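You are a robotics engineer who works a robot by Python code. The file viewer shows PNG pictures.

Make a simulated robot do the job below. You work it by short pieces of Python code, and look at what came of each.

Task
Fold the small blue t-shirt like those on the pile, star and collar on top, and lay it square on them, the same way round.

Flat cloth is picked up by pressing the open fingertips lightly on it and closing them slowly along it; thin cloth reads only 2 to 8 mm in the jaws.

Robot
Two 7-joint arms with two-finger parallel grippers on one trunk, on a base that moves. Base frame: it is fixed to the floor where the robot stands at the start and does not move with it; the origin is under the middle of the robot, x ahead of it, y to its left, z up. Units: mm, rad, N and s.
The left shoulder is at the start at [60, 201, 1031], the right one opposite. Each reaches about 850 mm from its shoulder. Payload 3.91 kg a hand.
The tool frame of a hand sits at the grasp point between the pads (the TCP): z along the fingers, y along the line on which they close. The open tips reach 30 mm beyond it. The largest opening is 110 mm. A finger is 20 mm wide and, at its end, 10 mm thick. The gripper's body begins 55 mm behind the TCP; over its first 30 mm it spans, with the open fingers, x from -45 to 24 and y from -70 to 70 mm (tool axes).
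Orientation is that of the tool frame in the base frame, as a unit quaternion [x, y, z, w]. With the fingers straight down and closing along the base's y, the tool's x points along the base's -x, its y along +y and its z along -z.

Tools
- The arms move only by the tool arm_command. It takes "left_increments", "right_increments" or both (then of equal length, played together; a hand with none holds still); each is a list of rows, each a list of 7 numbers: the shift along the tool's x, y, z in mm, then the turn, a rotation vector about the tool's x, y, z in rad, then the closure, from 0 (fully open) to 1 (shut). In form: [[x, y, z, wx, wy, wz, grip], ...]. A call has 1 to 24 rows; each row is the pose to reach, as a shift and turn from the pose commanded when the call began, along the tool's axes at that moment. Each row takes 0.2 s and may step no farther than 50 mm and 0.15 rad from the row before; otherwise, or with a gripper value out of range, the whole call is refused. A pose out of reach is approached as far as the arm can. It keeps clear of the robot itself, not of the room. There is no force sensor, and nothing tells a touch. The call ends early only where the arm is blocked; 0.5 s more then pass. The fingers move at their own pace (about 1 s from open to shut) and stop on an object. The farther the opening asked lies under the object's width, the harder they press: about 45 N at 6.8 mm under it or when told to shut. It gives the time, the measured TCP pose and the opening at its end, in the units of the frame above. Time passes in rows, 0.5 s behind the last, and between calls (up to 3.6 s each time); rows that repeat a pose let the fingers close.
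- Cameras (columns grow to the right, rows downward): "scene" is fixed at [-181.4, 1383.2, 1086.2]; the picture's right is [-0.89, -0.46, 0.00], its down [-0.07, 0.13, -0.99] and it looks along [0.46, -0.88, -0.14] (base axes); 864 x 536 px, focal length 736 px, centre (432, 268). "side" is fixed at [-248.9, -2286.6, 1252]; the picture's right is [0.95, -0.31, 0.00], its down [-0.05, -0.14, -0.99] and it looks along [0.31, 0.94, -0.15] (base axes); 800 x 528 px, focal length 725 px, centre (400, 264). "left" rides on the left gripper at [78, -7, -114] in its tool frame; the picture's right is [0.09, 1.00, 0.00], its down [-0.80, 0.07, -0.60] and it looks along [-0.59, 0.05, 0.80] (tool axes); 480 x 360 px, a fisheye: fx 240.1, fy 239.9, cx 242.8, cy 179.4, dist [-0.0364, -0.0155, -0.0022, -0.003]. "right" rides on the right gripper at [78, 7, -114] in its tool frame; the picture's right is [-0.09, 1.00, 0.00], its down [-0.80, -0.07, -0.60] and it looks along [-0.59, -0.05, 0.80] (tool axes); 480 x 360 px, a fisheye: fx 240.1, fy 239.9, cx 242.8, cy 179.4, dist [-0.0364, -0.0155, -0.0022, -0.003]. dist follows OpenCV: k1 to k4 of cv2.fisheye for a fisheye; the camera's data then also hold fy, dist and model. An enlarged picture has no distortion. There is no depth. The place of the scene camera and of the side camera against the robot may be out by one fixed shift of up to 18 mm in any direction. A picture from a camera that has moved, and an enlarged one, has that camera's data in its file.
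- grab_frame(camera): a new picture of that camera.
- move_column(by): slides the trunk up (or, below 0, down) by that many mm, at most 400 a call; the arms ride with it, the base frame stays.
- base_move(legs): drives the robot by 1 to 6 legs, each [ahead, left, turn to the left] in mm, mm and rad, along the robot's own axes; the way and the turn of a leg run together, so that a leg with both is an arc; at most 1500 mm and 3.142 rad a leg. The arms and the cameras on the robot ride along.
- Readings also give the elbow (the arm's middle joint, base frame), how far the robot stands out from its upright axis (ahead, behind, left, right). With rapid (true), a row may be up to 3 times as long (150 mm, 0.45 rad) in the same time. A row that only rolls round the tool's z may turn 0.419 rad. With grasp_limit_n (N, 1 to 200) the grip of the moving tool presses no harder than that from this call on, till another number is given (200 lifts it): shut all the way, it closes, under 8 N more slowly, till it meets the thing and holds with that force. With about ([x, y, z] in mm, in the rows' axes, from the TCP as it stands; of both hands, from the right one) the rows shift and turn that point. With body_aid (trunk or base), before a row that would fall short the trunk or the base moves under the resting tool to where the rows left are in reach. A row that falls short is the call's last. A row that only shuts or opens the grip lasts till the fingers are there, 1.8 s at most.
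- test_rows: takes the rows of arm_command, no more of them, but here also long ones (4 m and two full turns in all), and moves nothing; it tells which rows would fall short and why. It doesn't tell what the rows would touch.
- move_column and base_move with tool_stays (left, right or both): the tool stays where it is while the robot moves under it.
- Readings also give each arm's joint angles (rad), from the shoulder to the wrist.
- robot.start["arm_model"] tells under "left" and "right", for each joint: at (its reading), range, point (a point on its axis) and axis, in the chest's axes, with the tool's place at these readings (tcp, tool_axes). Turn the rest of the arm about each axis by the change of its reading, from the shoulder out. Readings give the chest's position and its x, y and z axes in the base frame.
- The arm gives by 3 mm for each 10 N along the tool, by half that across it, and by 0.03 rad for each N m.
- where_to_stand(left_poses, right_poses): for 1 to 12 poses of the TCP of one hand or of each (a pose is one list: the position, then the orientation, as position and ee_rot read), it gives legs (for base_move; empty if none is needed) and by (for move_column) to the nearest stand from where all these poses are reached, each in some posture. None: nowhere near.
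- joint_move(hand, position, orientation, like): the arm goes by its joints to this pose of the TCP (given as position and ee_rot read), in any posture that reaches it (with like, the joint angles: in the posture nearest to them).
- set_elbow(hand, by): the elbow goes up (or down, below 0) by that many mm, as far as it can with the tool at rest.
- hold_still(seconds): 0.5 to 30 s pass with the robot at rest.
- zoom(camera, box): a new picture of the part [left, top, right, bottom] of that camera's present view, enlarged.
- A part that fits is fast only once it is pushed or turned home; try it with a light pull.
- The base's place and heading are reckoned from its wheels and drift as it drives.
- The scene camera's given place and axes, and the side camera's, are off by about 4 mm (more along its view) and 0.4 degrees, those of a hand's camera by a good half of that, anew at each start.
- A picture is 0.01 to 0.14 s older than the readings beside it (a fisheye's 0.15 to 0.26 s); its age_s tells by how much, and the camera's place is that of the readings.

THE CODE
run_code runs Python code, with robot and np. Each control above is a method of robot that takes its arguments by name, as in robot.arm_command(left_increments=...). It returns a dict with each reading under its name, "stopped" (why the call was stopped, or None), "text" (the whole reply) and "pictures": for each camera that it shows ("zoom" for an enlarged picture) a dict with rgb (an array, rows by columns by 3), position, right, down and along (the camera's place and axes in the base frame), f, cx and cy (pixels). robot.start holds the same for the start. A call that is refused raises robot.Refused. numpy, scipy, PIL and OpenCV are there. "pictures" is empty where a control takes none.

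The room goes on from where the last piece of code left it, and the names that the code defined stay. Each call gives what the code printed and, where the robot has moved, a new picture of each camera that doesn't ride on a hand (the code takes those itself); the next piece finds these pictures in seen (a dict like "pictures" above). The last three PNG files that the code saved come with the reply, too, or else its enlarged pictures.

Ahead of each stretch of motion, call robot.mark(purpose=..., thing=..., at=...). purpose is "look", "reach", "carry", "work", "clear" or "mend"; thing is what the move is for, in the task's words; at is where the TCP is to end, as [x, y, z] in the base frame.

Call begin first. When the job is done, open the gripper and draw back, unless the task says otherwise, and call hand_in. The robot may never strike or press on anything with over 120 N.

Request:
begin()

```text
The code runs in /workdir/runs/start0.
time_s: 0.0
left_position: [453.3, 255.8, 948.8]
left_ee_rot: [0.0, 1.0, 0.001, 0.0]
left_width: 110.1
left_joint angles: [-0.01, 0.408, -0.042, 1.761, -0.4, 1.0, 0.194]
left_elbow: [192.5, 303.5, 1324.3]
right_position: [369.1, -75.8, 944.4]
right_ee_rot: [-0.001, 1.0, 0.0, 0.0]
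right_width: 110.1
right_joint angles: [-0.41, 0.44, 0.079, 1.997, -0.435, 0.922, 0.787]
right_elbow: [190.0, -251.3, 1338.9]
trunk travel left (down, up): [-475.0, 115.0]
robot x, y, heading: [4.4, -0.5, -0.0]
stands out: [502.0, 287.0, 371.0, 321.0]
chest position: [1.1, -0.3, 1030.5]
chest axes: [[1.0, 0.0, -0.0017], [0.0, 1.0, -0.0004], [0.0017, 0.0004, 1.0]]
at 0 s; pictures: scene, side
```

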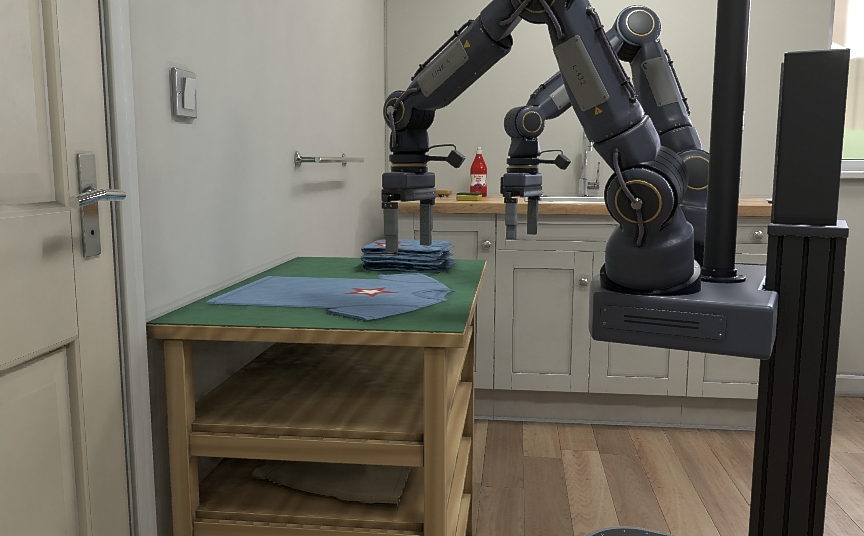

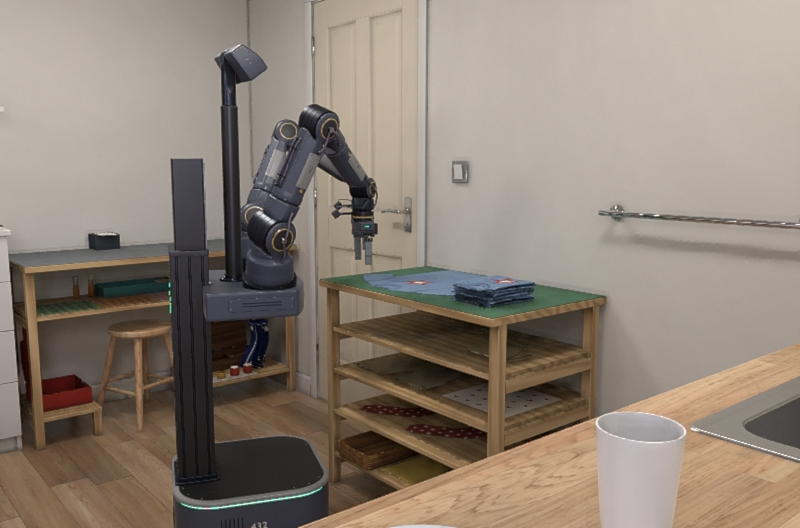

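```python
from PIL import Image
import json
print(robot.start.keys())
print(robot.start['arm_model'])
def save(p,n): Image.fromarray(p['rgb']).save(n)
L=robot.grab_frame(camera='left'); R=robot.grab_frame(camera='right')
print(L['text'])
l0=L['pictures']['left']; r0=R['pictures']['right']
print({k:v for k,v in l0.items() if k!='rgb'})
Image.fromarray(np.hstack([l0['rgb'],r0['rgb']])).resize((1920,720),Image.LANCZOS).save('hands.png')
z1=robot.zoom(camera='scene',box=[190,215,490,345])['pictures']['zoom']; save(z1,'z1.png')
z2=robot.zoom(camera='side',box=[340,240,580,340])['pictures']['zoom']; save(z2,'z2.png')
print({k:v for k,v in z1.items() if k!='rgb'}, z1['rgb'].shape)
```

```text
dict_keys(['stopped', 'text', 'time_s', 'left_position', 'left_ee_rot', 'left_width', 'left_joint angles', 'left_elbow', 'right_position', 'right_ee_rot', 'right_width', 'right_joint angles', 'right_elbow', 'trunk travel left (down, up)', 'robot x, y, heading', 'stands out', 'chest position', 'chest axes', 'pictures', 'arm_model'])
{'left': {'at': [-0.0103, 0.40788, -0.04206, 1.76104, -0.39916, 0.9999, 0.19391], 'range': [[-2.25147, 2.25147], [-1.46608, 2.05949], [-2.56563, 2.56563], [0.03491, 2.6529], [-2.86234, 2.86234], [-2.00713, 2.00713], [-3.00197, 3.00197]], 'point': [[58.5, 145.9, -150.8], [58.2, 201.0, 0.4], [98.3, 232.5, 88.1], [191.8, 306.0, 292.6], [274.3, 289.8, 238.9], [449.8, 255.4, 124.6], [450.0, 255.5, 54.6]], 'axis': [[-0.0016, 0.3425, 0.9395], [0.011, 0.9395, -0.3425], [-0.3951, -0.3106, -0.8646], [-0.0277, 0.9447, -0.3267], [-0.827, 0.1619, 0.5384], [0.1927, 0.9813, 0.0009], [-0.0025, -0.0004, 1.0]], 'slides': [False, False, False, False, False, False, False], 'tcp': [450.3, 255.5, -80.4], 'tool_axes': [[-1.0, 0.0, -0.0025], [0.0, 1.0, 0.0004], [0.0025, 0.0004, -1.0]]},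 'right': {'at': [-0.41085, 0.44052, 0.07924, 1.99666, -0.43459, 0.92188, 0.78784], 'range': [[-2.25147, 2.25147], [-1.46608, 2.05949], [-2.56563, 2.56563], [0.03491, 2.6529], [-2.86234, 2.86234], [-2.00713, 2.00713], [-3.00197, 3.00197]], 'point': [[58.5, -146.6, -150.9], [58.2, -201.8, 0.2], [97.7, -217.1, 92.4], [189.8, -252.7, 307.4], [246.1, -196.3, 247.2], [365.7, -76.3, 119.4], [365.8, -76.3, 49.4]], 'axis': [[0.0016, 0.3433, -0.9392], [-0.4, 0.861, 0.314], [0.3894, -0.1505, 0.9087], [-0.4644, 0.8199, 0.3348], [0.5636, 0.5652, -0.6025], [-0.7089, 0.7054, -0.0014], [0.0026, 0.0006, -1.0]], 'slides': [False, False, False, False, False, False, False], 'tcp': [366.2, -76.2, -85.6], 'tool_axes': [[-1.0, 0.0, -0.0026], [0.0, 1.0, 0.0006], [0.0026, 0.0006, -1.0]]}}
taken
{'position': array([ 376.1,  249.8, 1063. ]), 'right': array([-8.840e-02,  9.961e-01, -1.000e-04]), 'down': array([0.8017, 0.0712, 0.5934]), 'along': array([ 0.5911,  0.0524, -0.8049]), 'f': 240.1, 'cx': 242.8, 'cy': 179.4, 'fy': 239.9, 'dist': array([-0.0364, -0.0155, -0.0022, -0.003 ]), 'model': 'fisheye', 'age_s': 0.229}
{'position': array([-181.4, 1383.2, 1086.2]), 'right': array([-0.886 , -0.4637,  0.    ]), 'down': array([-0.0661,  0.1263, -0.9898]), 'along': array([ 0.459 , -0.8769, -0.1426]), 'f': 2120.6, 'cx': 697.0, 'cy': 233.4, 'age_s': 0.017} (536, 864, 3)
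at 0 s; pictures: hands.png, z1.png, z2.png
```

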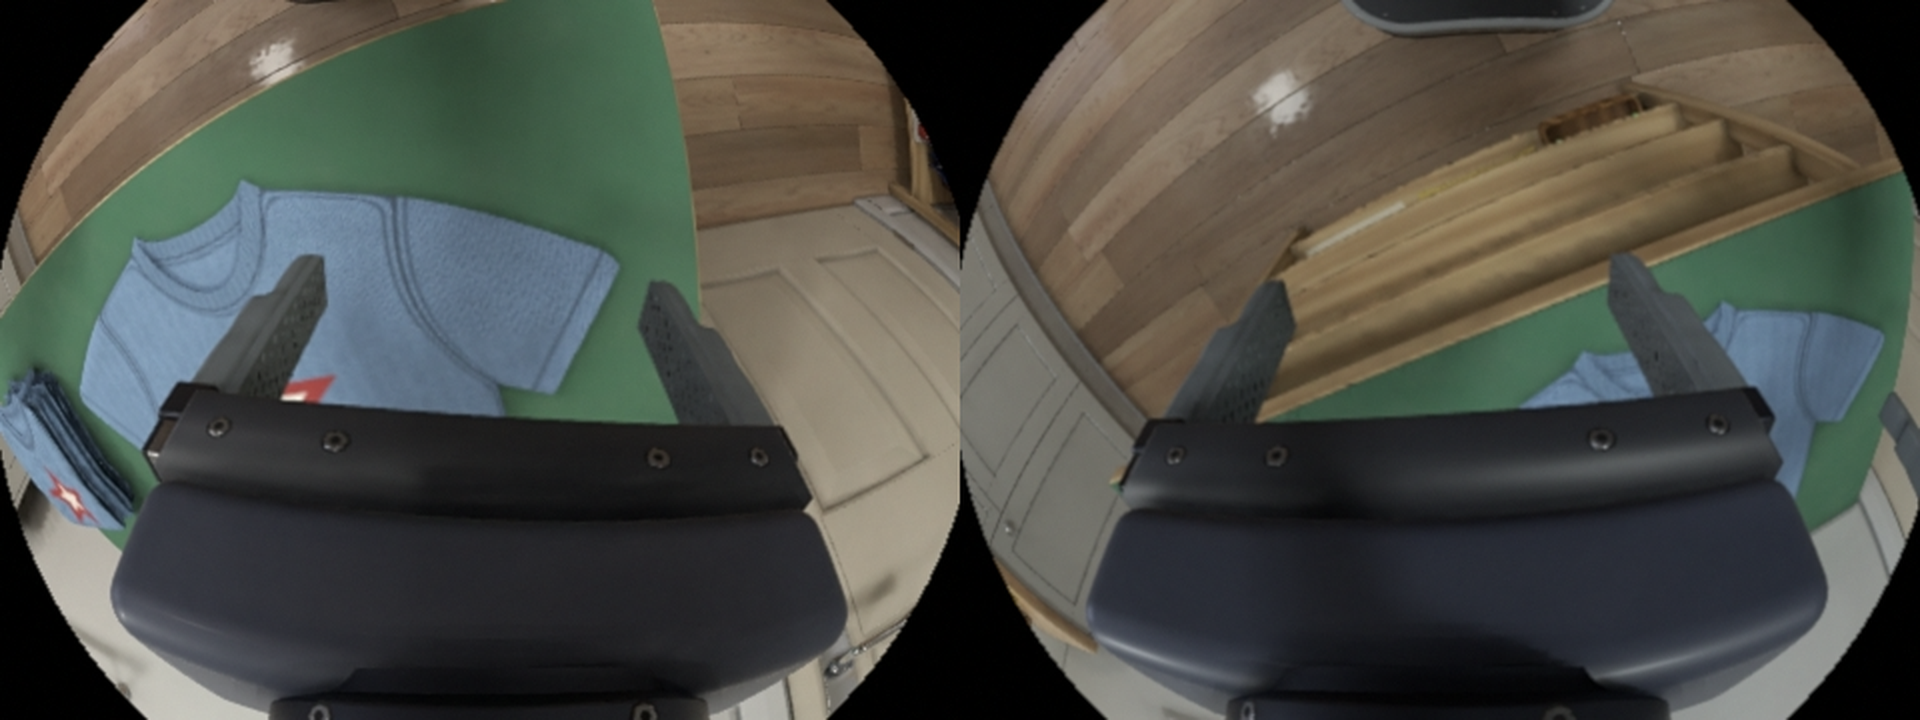

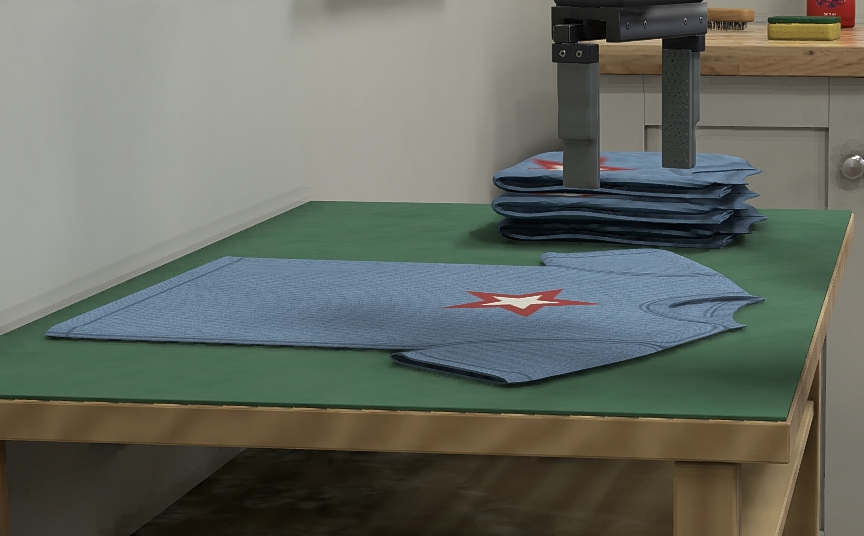

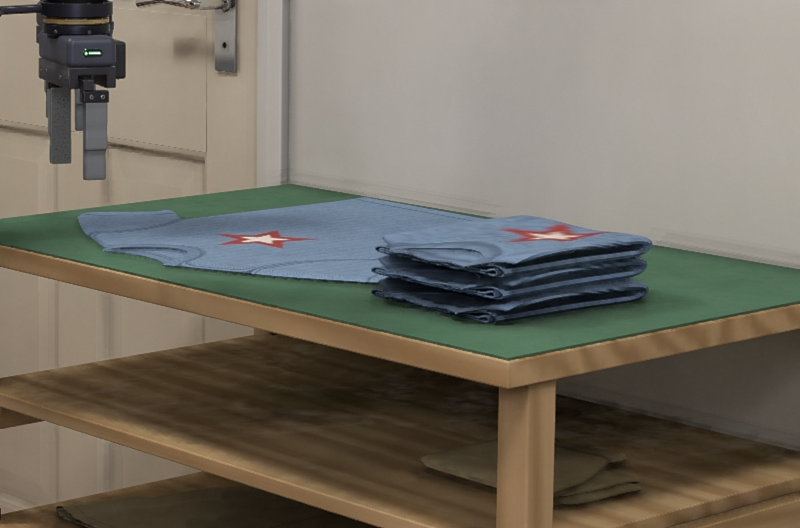

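```python
z3=robot.zoom(camera='scene',box=[350,220,470,290])['pictures']['zoom']; save(z3,'z3.png')
z4=robot.zoom(camera='side',box=[440,260,550,325])['pictures']['zoom']; save(z4,'z4.png')
z5=robot.zoom(camera='left',box=[0,170,90,290])['pictures']['zoom']; save(z5,'z5.png')
print({k:v for k,v in z5.items() if k!='rgb'}, z5['rgb'].shape)
```

```text
{'position': array([ 376.1,  249.8, 1063. ]), 'right': array([-8.840e-02,  9.961e-01, -1.000e-04]), 'down': array([0.8017, 0.0712, 0.5934]), 'along': array([ 0.5911,  0.0524, -0.8049]), 'f': 216.3, 'cx': 463.6, 'cy': 16.1, 'age_s': 0.229} (480, 480, 3)
at 0 s; pictures: z3.png, z4.png, z5.png
```

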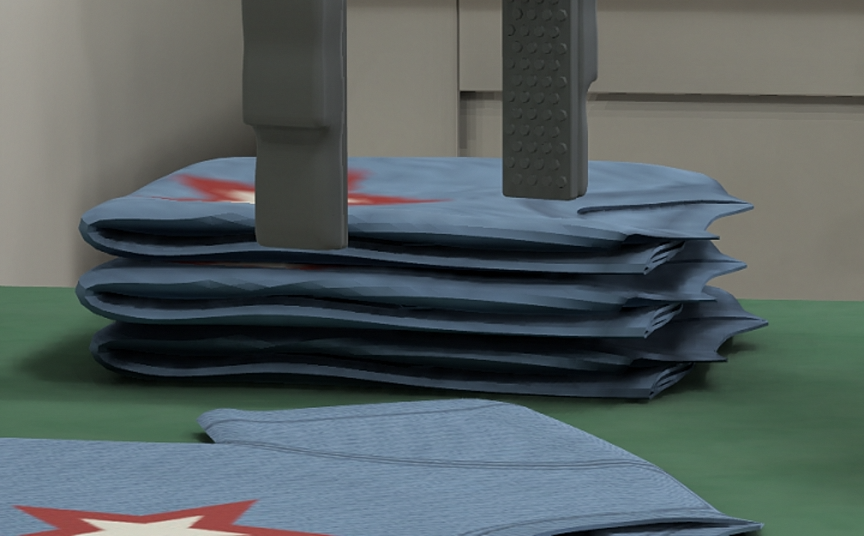

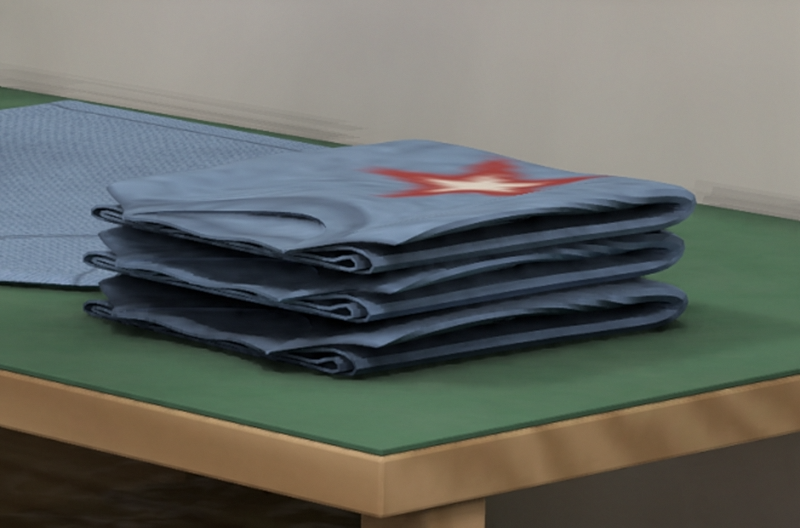

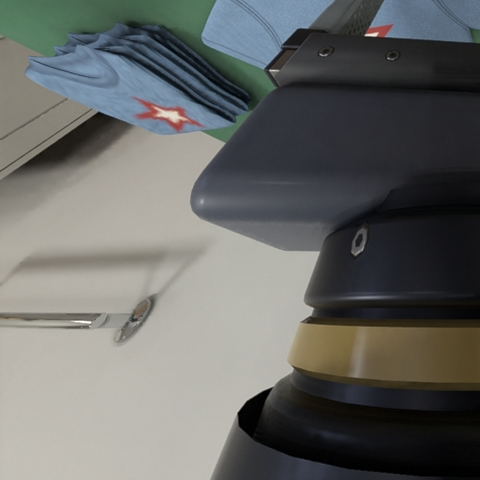

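```python
import cv2
from scipy.spatial.transform import Rotation as Rot
np.set_printoptions(precision=1,suppress=True)
def ray(p,u,v):
    if p.get('model')=='fisheye':
        K=np.array([[p['f'],0,p['cx']],[0,p['fy'],p['cy']],[0,0,1.]])
        x,y=cv2.fisheye.undistortPoints(np.array([[[u,v]]],float),K,np.array(p['dist'],float))[0,0]
    else:
        x=(u-p['cx'])/p['f']; y=(v-p['cy'])/p['f']
    d=x*np.array(p['right'])+y*np.array(p['down'])+np.array(p['along'])
    return np.array(p['position'],float),d/np.linalg.norm(d)
def onz(p,u,v,z):
    o,d=ray(p,u,v); return o+d*(z-o[2])/d[2]
def tri(*obs):
    A=np.zeros((3,3));b=np.zeros(3);rs=[]
    for p,u,v in obs:
        o,d=ray(p,u,v);M=np.eye(3)-np.outer(d,d);A+=M;b+=M@o;rs.append((o,M))
    X=np.linalg.solve(A,b)
    return X,[round(float(np.linalg.norm(M@(X-o))),1) for o,M in rs]
def proj(p,X):
    X=np.asarray(X,float)-np.array(p['position'])
    x=X@np.array(p['right']);y=X@np.array(p['down']);z=X@np.array(p['along'])
    if p.get('model')=='fisheye':
        r=np.hypot(x,y)+1e-9;th=np.arctan2(r,z);k=p['dist']
        td=th*(1+k[0]*th**2+k[1]*th**4+k[2]*th**6+k[3]*th**8)
        u=p['f']*td*x/r+p['cx'];v=p['fy']*td*y/r+p['cy']
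        bad=th>1.45
        return np.where(bad,-99,u),np.where(bad,-99,v)
    return p['f']*x/z+p['cx'],p['f']*y/z+p['cy']
# table corners
print('far right', tri((z1,309,201),(z2,900,275)) )
print('near right', tri((z1,852,211),(z2,508,360)))
print('star', tri((z1,521,302),(z2,258,239)))
print('hem left', tri((z1,46,335),(z2,362,197)))
print('collar L', tri((z1,746,326),(z2,103,250),(l0,244/2,181/2)))
print('collar R', tri((z1,765,298),(z2,163,265),(l0,135/2,238/2)))
print('sleeve L out', tri((z1,508,383),(z2,80,213),(l0,619/2,263/2)))
print('sleeve L in', tri((z1,391,355),(z2,173,211),(l0,553/2,393/2)))
print('collar L', tri((r0,(1724-960)/2,302/2),(l0,244/2,181/2)))
print('collar R', tri((r0,(1583-960)/2,352/2),(l0,135/2,238/2)))
print('sleeve L out', tri((r0,(1884-960)/2,338/2),(l0,619/2,263/2)))
```

```text
far right (array([1132.8, -294.7,  814.9]), [2.0, 2.0])
near right (array([ 623.8, -482.4,  810.2]), [6.3, 6.3])
star (array([617.5, 121.9, 815.3]), [7.5, 7.5])
hem left (array([835.1, 363.5, 814. ]), [6.6, 6.6])
collar L (array([443.2, 115.4, 813.2]), [6.1, 6.8, 1.6])
collar R (array([477.2,  15.8, 813.2]), [7.1, 7.0, 1.5])
sleeve L out (array([483.5, 341.2, 813.8]), [8.2, 7.0, 3.4])
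sleeve L in (array([585.7, 317.5, 815.3]), [8.9, 6.4, 3.5])
collar L (array([446.5, 111.4, 804.3]), [0.7, 0.7])
collar R (array([481.5,   8.2, 803.1]), [0.7, 0.7])
sleeve L out (array([485.7, 339.2, 808.9]), [0.7, 0.7])
at 0 s; pictures: none, as the robot has not moved
```

```python
from PIL import ImageDraw
def ortho(p,z,x0=350,x1=1200,y0=-560,y1=520,s=1.0,grid=True):
    # image: up = +x, left = +y
    xs=np.arange(x1,x0,-1/s);ys=np.arange(y1,y0,-1/s)
    X,Y=np.meshgrid(xs,ys,indexing='ij')
    P=np.stack([X,Y,np.full_like(X,z)],-1)
    u,v=proj(p,P)
    im=cv2.remap(p['rgb'],u.astype(np.float32),v.astype(np.float32),cv2.INTER_CUBIC)
    im=Image.fromarray(im)
    if grid:
        d=ImageDraw.Draw(im,'RGBA')
        for x in range(int(np.ceil(x0/100)*100),int(x1),100):
            d.line([(0,(x1-x)*s),(im.width,(x1-x)*s)],fill=(255,255,0,70));d.text((2,(x1-x)*s),str(x),fill=(255,255,0,255))
        for y in range(int(np.ceil(y0/100)*100),int(y1),100):
            d.line([((y1-y)*s,0),((y1-y)*s,im.height)],fill=(255,255,0,70));d.text(((y1-y)*s+2,2),str(y),fill=(255,255,0,255))
    return im
ortho(l0,807).save('o1.png');ortho(z1,813).save('o2.png');ortho(z2,813).save('o3.png')
```

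```text
at 0 s; pictures: o1.png, o2.png, o3.png
```

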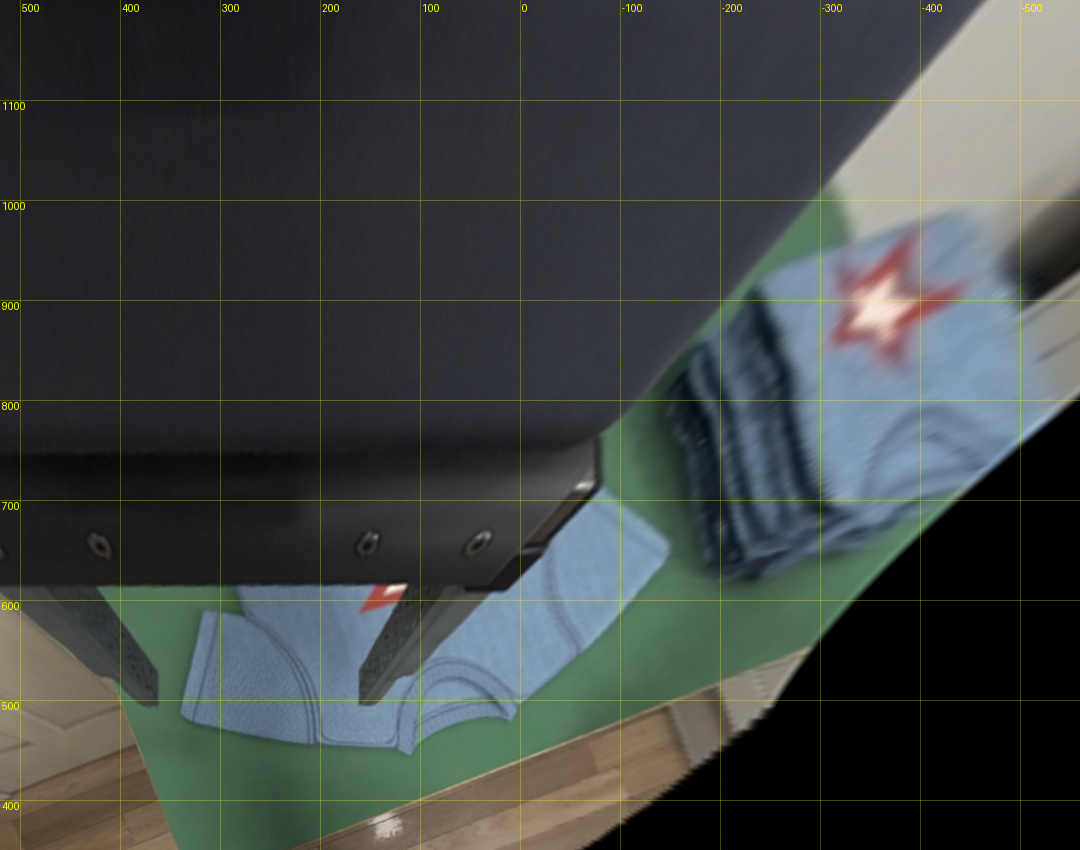

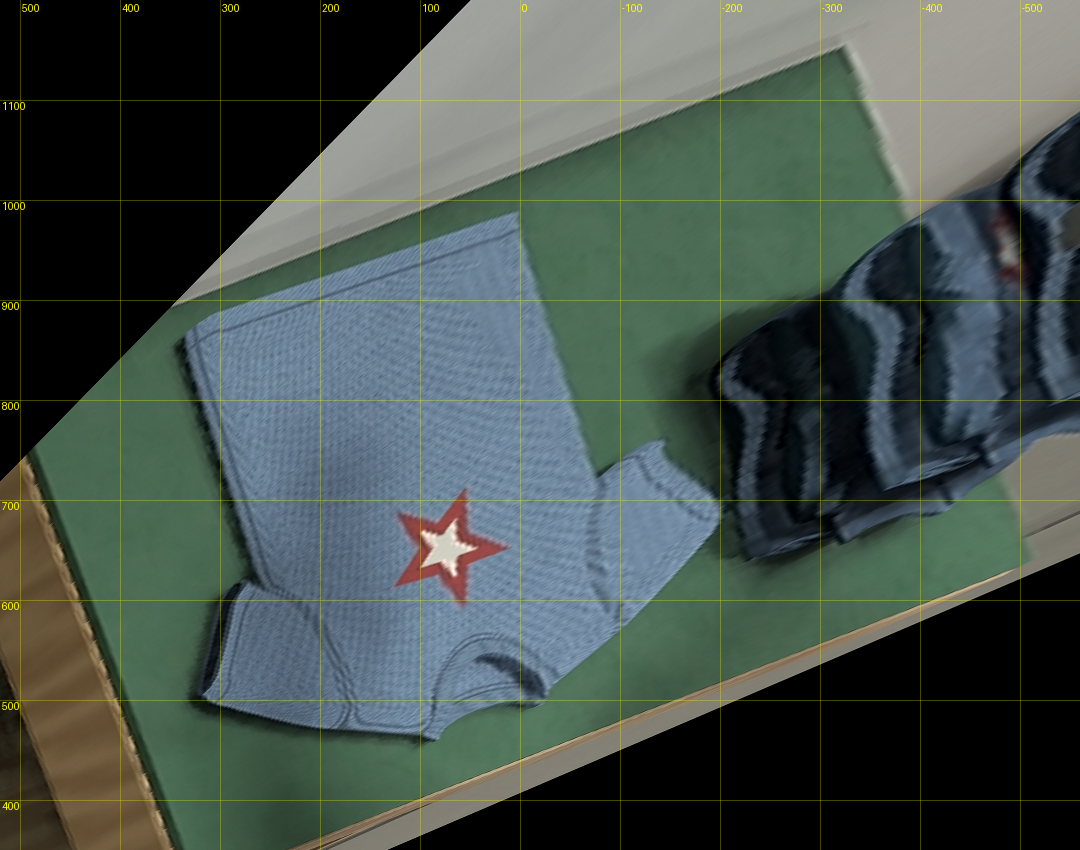

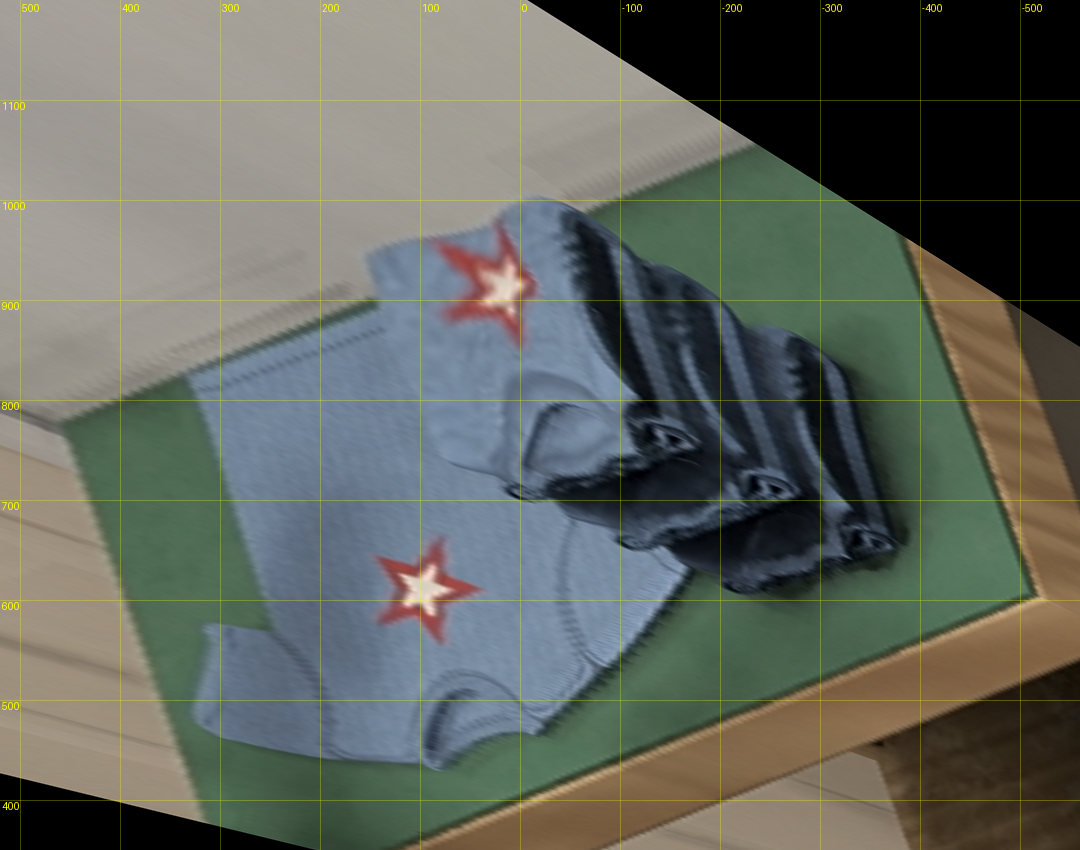

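```python
def zm(cam,box,n=None):
    p=robot.zoom(camera=cam,box=box)['pictures']['zoom']
    if n: save(p,n)
    return p
a1=zm('scene',[135,250,315,350],'a1.png')
a2=zm('scene',[320,240,500,350],'a2.png')
a3=zm('scene',[375,165,555,265],'a3.png')
```

```text
at 0 s; pictures: a1.png, a2.png, a3.png
```

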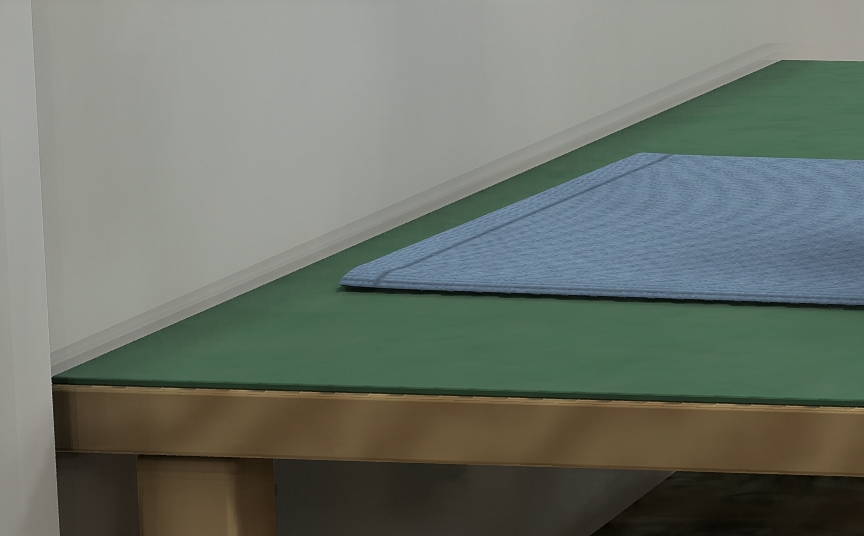

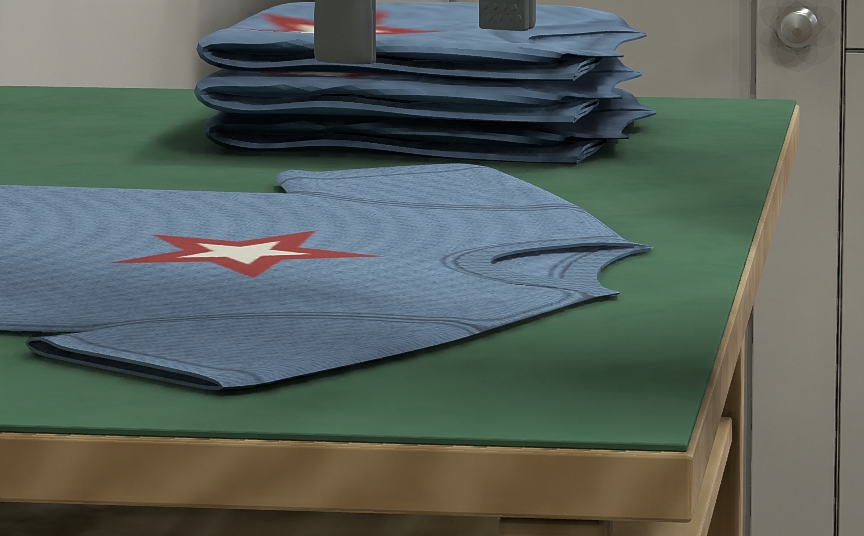

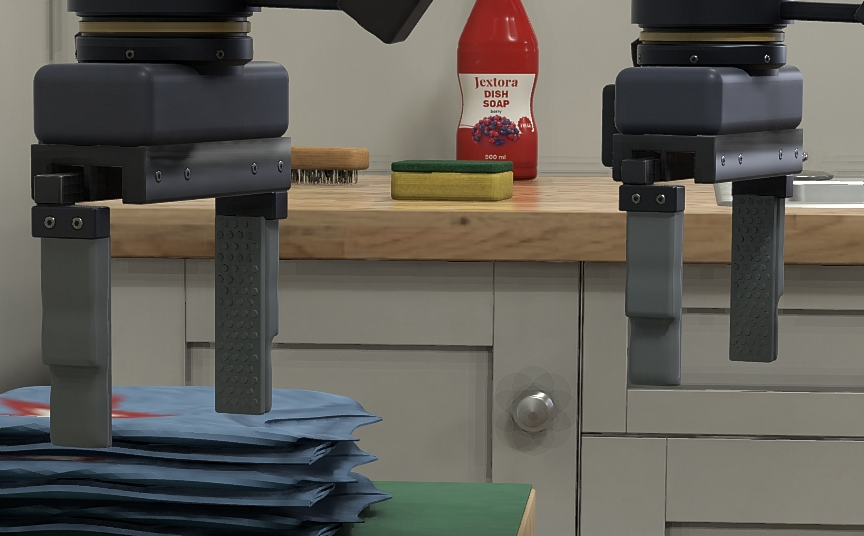

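```python
b1=zm('side',[310,215,450,305],'b1.png')
b2=zm('side',[470,255,615,340],'b2.png')
Image.fromarray(l0['rgb'][0:260,0:380]).resize((1520,1040),Image.BICUBIC).save('l0.png')
```

```text
at 0 s; pictures: b1.png, b2.png, l0.png
```

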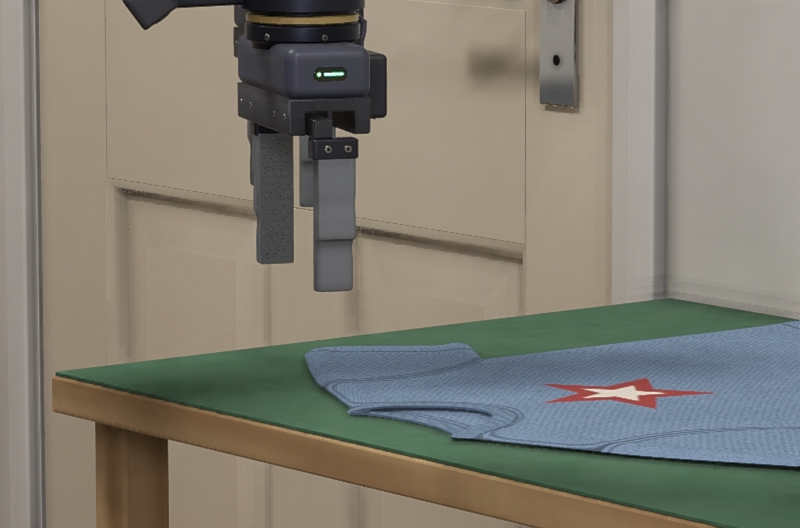

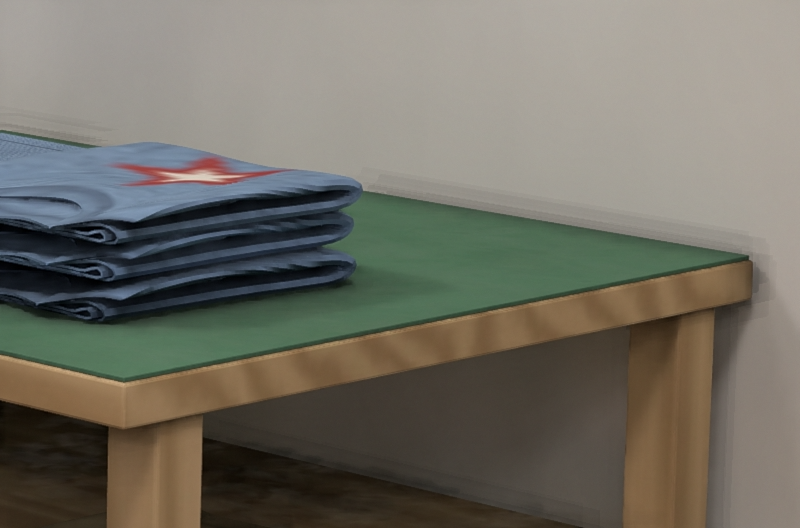

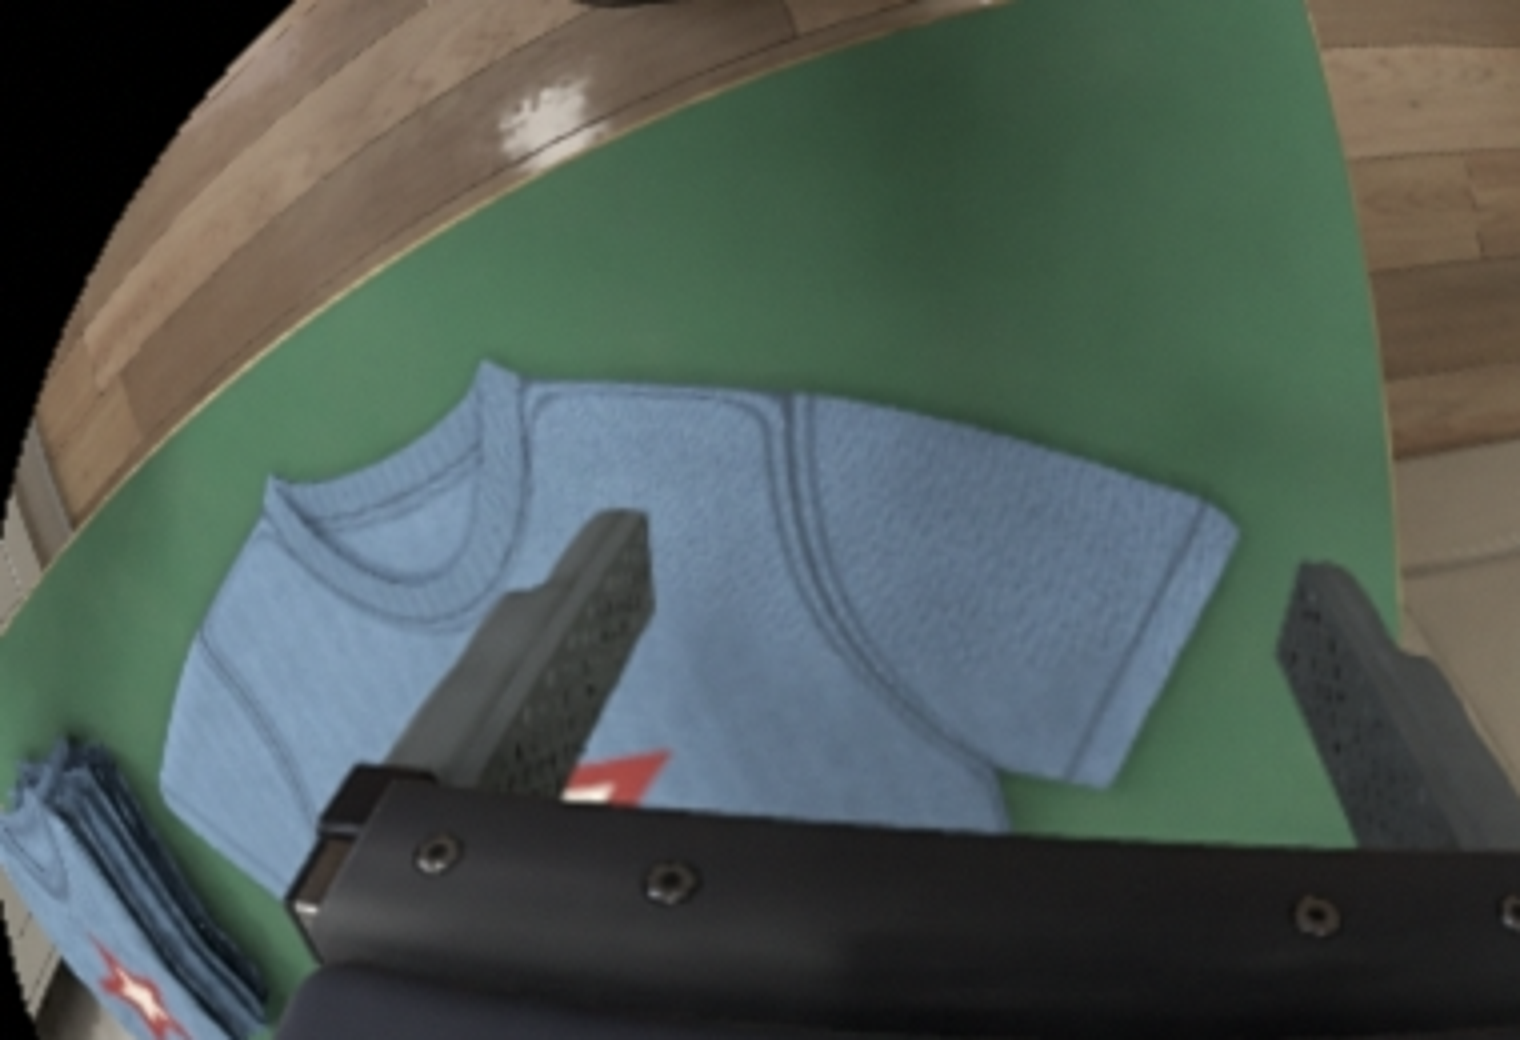

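```python
from scipy.optimize import least_squares
def corr(p,c):
    q=dict(p);R=Rot.from_rotvec(c[3:6]).as_matrix()
    q['position']=np.array(p['position'])+c[:3]
    for k in('right','down','along'): q[k]=R@np.array(p[k])
    return q
cams={'scene':0,'side':1,'left':2,'right':3}
f4=lambda u,v:((u+.5)/4-.5,(v+.5)/4-.5)
f2=lambda u,v:((u-960+.5)/2-.5,(v+.5)/2-.5)
obs=[ # name, cam, pic, u,v
('NL','scene',a2,687,446),('NL','side',b1,56,372),
('NR','scene',a2,796,100),('NR','side',b2,126,378),
('FR','scene',a1,781,60),('FR','side',b2,749,255),
('FL','side',b1,671,298),('FL','scene',a1,48,378),
('cL','scene',a2,619,294),('cL','side',b1,348,411),('cL','left',l0,*f4(485,359)),('cL','right',r0,*f2(1724,302)),
('cR','scene',a2,653,247),('cR','side',b1,451,436),('cR','left',l0,*f4(270,474)),('cR','right',r0,*f2(1583,352)),
('sLo','scene',a2,222,386),('sLo','side',b1,305,353),('sLo','left',l0,*f4(1241,527)),('sLo','right',r0,*f2(1884,338)),
('sLi','scene',a2,28,340),('sLi','side',b1,466,344),('sLi','left',l0,*f4(1109,788)),('sLi','right',r0,*f2(1843,421)),
('st1','scene',a2,252,278),('st1','side',b1,546,384),('st1','left',l0,*f4(672,750)),
('st2','scene',a2,381,256),('st2','side',b1,545,402),
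('st3','scene',a2,315,231),('st3','side',b1,656,408),
('st4','scene',a2,153,235),('st4','side',b1,713,392),
('st5','scene',a2,110,263),('st5','side',b1,648,378),
('hL','scene',a1,339,284),('hL','side',z2,362,197),
('hR','scene',a1,640,153),
('sRo','scene',a2,484,166),('sRo','left',l0,*f4(160,795)),
('sRi','scene',a2,283,172),
]
known=[('scene',a3,81,447,[453.3,320.8,918.8]),('scene',a3,238,413.5,[453.3,200.8,918.8]),('scene',a3,655,384.5,[369.1,-10.8,914.4]),('scene',a3,750.5,361,[369.1,-130.8,914.4]),
('side',b1,335.5,291,[369.1,-140.8,914.4]),('side',b1,277,263,[369.1,-20.8,914.4])]
names=list(dict.fromkeys(o[0] for o in obs))
def unpack(x):
    C=x[:24].reshape(4,6).copy();sh=x[24:27];zt,zs=x[27:29];P=x[29:].reshape(-1,3)
    C[0,:3]+=sh;C[1,:3]+=sh
    return C,zt,zs,P
def res(x):
    C,zt,zs,P=unpack(x);r=[]
    for n,c,p,u,v in obs:
        uu,vv=proj(corr(p,C[cams[c]]),P[names.index(n)]);s=2.0 if c in('scene','side') else 0.7
        r+=[(uu-u)/s,(vv-v)/s]
    for c,p,u,v,X in known:
        uu,vv=proj(corr(p,C[cams[c]]),X);r+=[(uu-u)/3,(vv-v)/3]
    c0=x[:24].reshape(4,6)
    r+=list((c0[:2,:3]/4).ravel())+list((c0[:2,3:]/0.006).ravel())+list((c0[2:,:3]/2).ravel())+list((c0[2:,3:]/0.004).ravel())+list(x[24:27]/10)
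    for n,p in zip(names,P):
        r.append((p[2]-zt)/0.3 if n in('NL','NR','FR','FL') else (p[2]-zs)/(0.7 if n.startswith('st') else 2))
    return np.array(r,float)
P0=[]
for n in names:
    o=[o for o in obs if o[0]==n][0];P0.append(onz(o[2],o[3],o[4],813))
x0=np.r_[np.zeros(27),808,812,np.ravel(P0)]
s=least_squares(res,x0,loss='soft_l1',x_scale='jac')
C,zt,zs,P=unpack(s.x)
print(zt,zs);print(C[:,:3],C[:,3:]*1000)
for n,p in zip(names,P):print(n,p)
print(res(s.x)[:2*len(obs)+12].reshape(-1,2).T)
cov=np.linalg.inv(s.jac.T@s.jac);print(np.sqrt(np.diag(cov))[27:29])
```

```text
798.7689644787024 803.735261770309
[[  1.4  -3.2 -13.9]
 [  1.1  -3.6 -15.4]
 [  1.2   1.4   0.3]
 [  1.7  -0.   -0.5]] [[ 0.3  3.7  1.5]
 [ 3.4 -2.6 -2.8]
 [ 1.3 -1.3 -0.4]
 [-3.4 -0.1  0.4]]
NL [314.3 329.2 798.8]
NR [ 630.4 -486.4  798.8]
FR [1130.9 -291.5  798.8]
FL [816.2 525.8 798.8]
cL [448.1 110.5 802.1]
cR [482.5   7.6 802.2]
sLo [489.4 343.8 803.3]
sLi [592.  319.2 806.1]
st1 [592.6 161.7 803.6]
st2 [570.3  93.7 803.9]
st3 [628.1  52.8 803.9]
st4 [683.5  98.7 804. ]
st5 [663.2 161.6 803.8]
hL [842.6 359.4 802. ]
hR [949.1  51.6 803.7]
sRo [ 655.6 -154.8  803.3]
sRi [731.2 -86.6 803.7]
[[-0.1 -0.2 -0.1 -0.   0.   0.   0.1  0.   0.3 -0.5  0.6 -0.3  0.4  0.3
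  -0.2  0.5  0.6  1.9  0.1  0.4 -0.3  0.2  0.2 -2.1 -0.2 -1.3 -0.5 -0.
   0.  -0.  -0.   0.1  0.2 -0.   0.  -0.1 -0.4  0.  -0.1 -0.   0.  -0.9
   0.7 -0.9  0.1  0.   0.1]
 [-0.2  0.3  0.1  0.3  0.  -0.2 -0.5  0.1 -0.6  0.3  0.2  0.4 -0.2  0.3
  -0.1  0.4  0.6 -1.8  0.4 -0.5 -0.2 -0.3 -0.8 -0.5  0.1 -0.   0.6  0.2
   0.3  0.1  0.2  0.6 -0.2  0.   0.  -0.5  0.8  0.  -0.2 -0.2 -0.   0.1
  -0.   0.2 -0.1  0.  -0.1]]
[1.  0.9]
at 0 s; pictures: none, as the robot has not moved
```

```python
PT=dict(zip(names,P))
def fix(p,c): return corr(p,C[cams[c]]) if c in('scene','side') else p
TH=np.radians(21.2)
U=np.array([np.cos(TH),np.sin(TH),0]);V=np.array([-np.sin(TH),np.cos(TH),0]);Zv=np.array([0,0,1.])
def T(X): X=np.asarray(X,float);return np.array([X@U,X@V,X[2]])
def B(a,b,z): return a*U+b*V+z*Zv
for n in names: print(n,T(PT[n]))
def orthoT(p,z,a0=350,a1=1000,b0=-740,b1=240,s=1.4,grid=50):
    xs=np.arange(a1,a0,-1/s);ys=np.arange(b1,b0,-1/s)
    X,Y=np.meshgrid(xs,ys,indexing='ij')
    Pp=X[...,None]*U+Y[...,None]*V+z*Zv
    u,v=proj(p,Pp)
    im=Image.fromarray(cv2.remap(p['rgb'],u.astype(np.float32),v.astype(np.float32),cv2.INTER_CUBIC))
    if grid:
        d=ImageDraw.Draw(im,'RGBA')
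        for x in range(int(np.ceil(a0/grid)*grid),int(a1),grid):
            d.line([(0,(a1-x)*s),(im.width,(a1-x)*s)],fill=(255,255,0,60));d.text((2,(a1-x)*s),str(x),fill=(255,255,0,255))
        for y in range(int(np.ceil(b0/grid)*grid),int(b1),grid):
            d.line([((b1-y)*s,0),((b1-y)*s,im.height)],fill=(255,255,0,60));d.text(((b1-y)*s+2,2),str(y),fill=(255,255,0,255))
    return im
z3c=fix(z3,'scene');z4c=fix(z4,'side')
print('pile top collar R',*(lambda r:(T(r[0]),r[1]))(tri((z3c,753,207),(z4c,281,252))))
print('pile top collar L',*(lambda r:(T(r[0]),r[1]))(tri((z3c,720,238),(z4c,122,219))))
print('pile top star apex',*(lambda r:(T(r[0]),r[1]))(tri((z3c,452,201),(z4c,377,196))))
print('pile top hem L',*(lambda r:(T(r[0]),r[1]))(tri((z3c,645,272),(z4c,92,211))))
print('pile mid hem L',*(lambda r:(T(r[0]),r[1]))(tri((z3c,647,337),(z4c,84,259))))
print('pile bot hem L',*(lambda r:(T(r[0]),r[1]))(tri((z3c,652,396),(z4c,83,309))))
print('pile mid collar R',*(lambda r:(T(r[0]),r[1]))(tri((z3c,747,265),(z4c,268,301))))
print('pile bot collar R',*(lambda r:(T(r[0]),r[1]))(tri((z3c,769,322),(z4c,266,353))))
orthoT(fix(z1,'scene'),803.7).save('o1.png');orthoT(z4c,868,480,800,-700,-350,3).save('o2.png');orthoT(corr(l0,C[2]),868,480,800,-700,-350,3).save('o3.png')
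```

```text
NL [412.1 193.3 798.8]
NR [ 411.8 -681.5  798.8]
FR [ 949.  -680.7  798.8]
FL [951.1 195.1 798.8]
cL [457.7 -59.  802.1]
cR [ 452.6 -167.4  802.2]
sLo [580.6 143.5 803.3]
sLi [667.3  83.5 806.1]
st1 [611.  -63.6 803.6]
st2 [ 565.6 -118.9  803.9]
st3 [ 604.7 -177.9  803.9]
st4 [ 673.  -155.1  804. ]
st5 [676.8 -89.2 803.8]
hL [915.6  30.3 802. ]
hR [ 903.5 -295.1  803.7]
sRo [ 555.3 -381.5  803.3]
sRi [ 650.4 -345.1  803.7]
pile top collar R [ 488.4 -550.8  850. ] [0.4, 0.4]
pile top collar L [ 491.6 -453.8  850.3] [0.5, 0.5]
pile top star apex [ 592.4 -506.8  856. ] [0.0, 0.0]
pile top hem L [ 513.6 -412.   844.6] [0.8, 0.8]
pile mid hem L [ 512.5 -408.5  823. ] [0.8, 0.8]
pile bot hem L [ 510.7 -410.4  802. ] [0.1, 0.1]
pile mid collar R [ 489.5 -543.2  829. ] [1.2, 1.2]
pile bot collar R [ 482.1 -549.4  808.2] [0.4, 0.4]
at 0 s; pictures: o1.png, o2.png, o3.png
```

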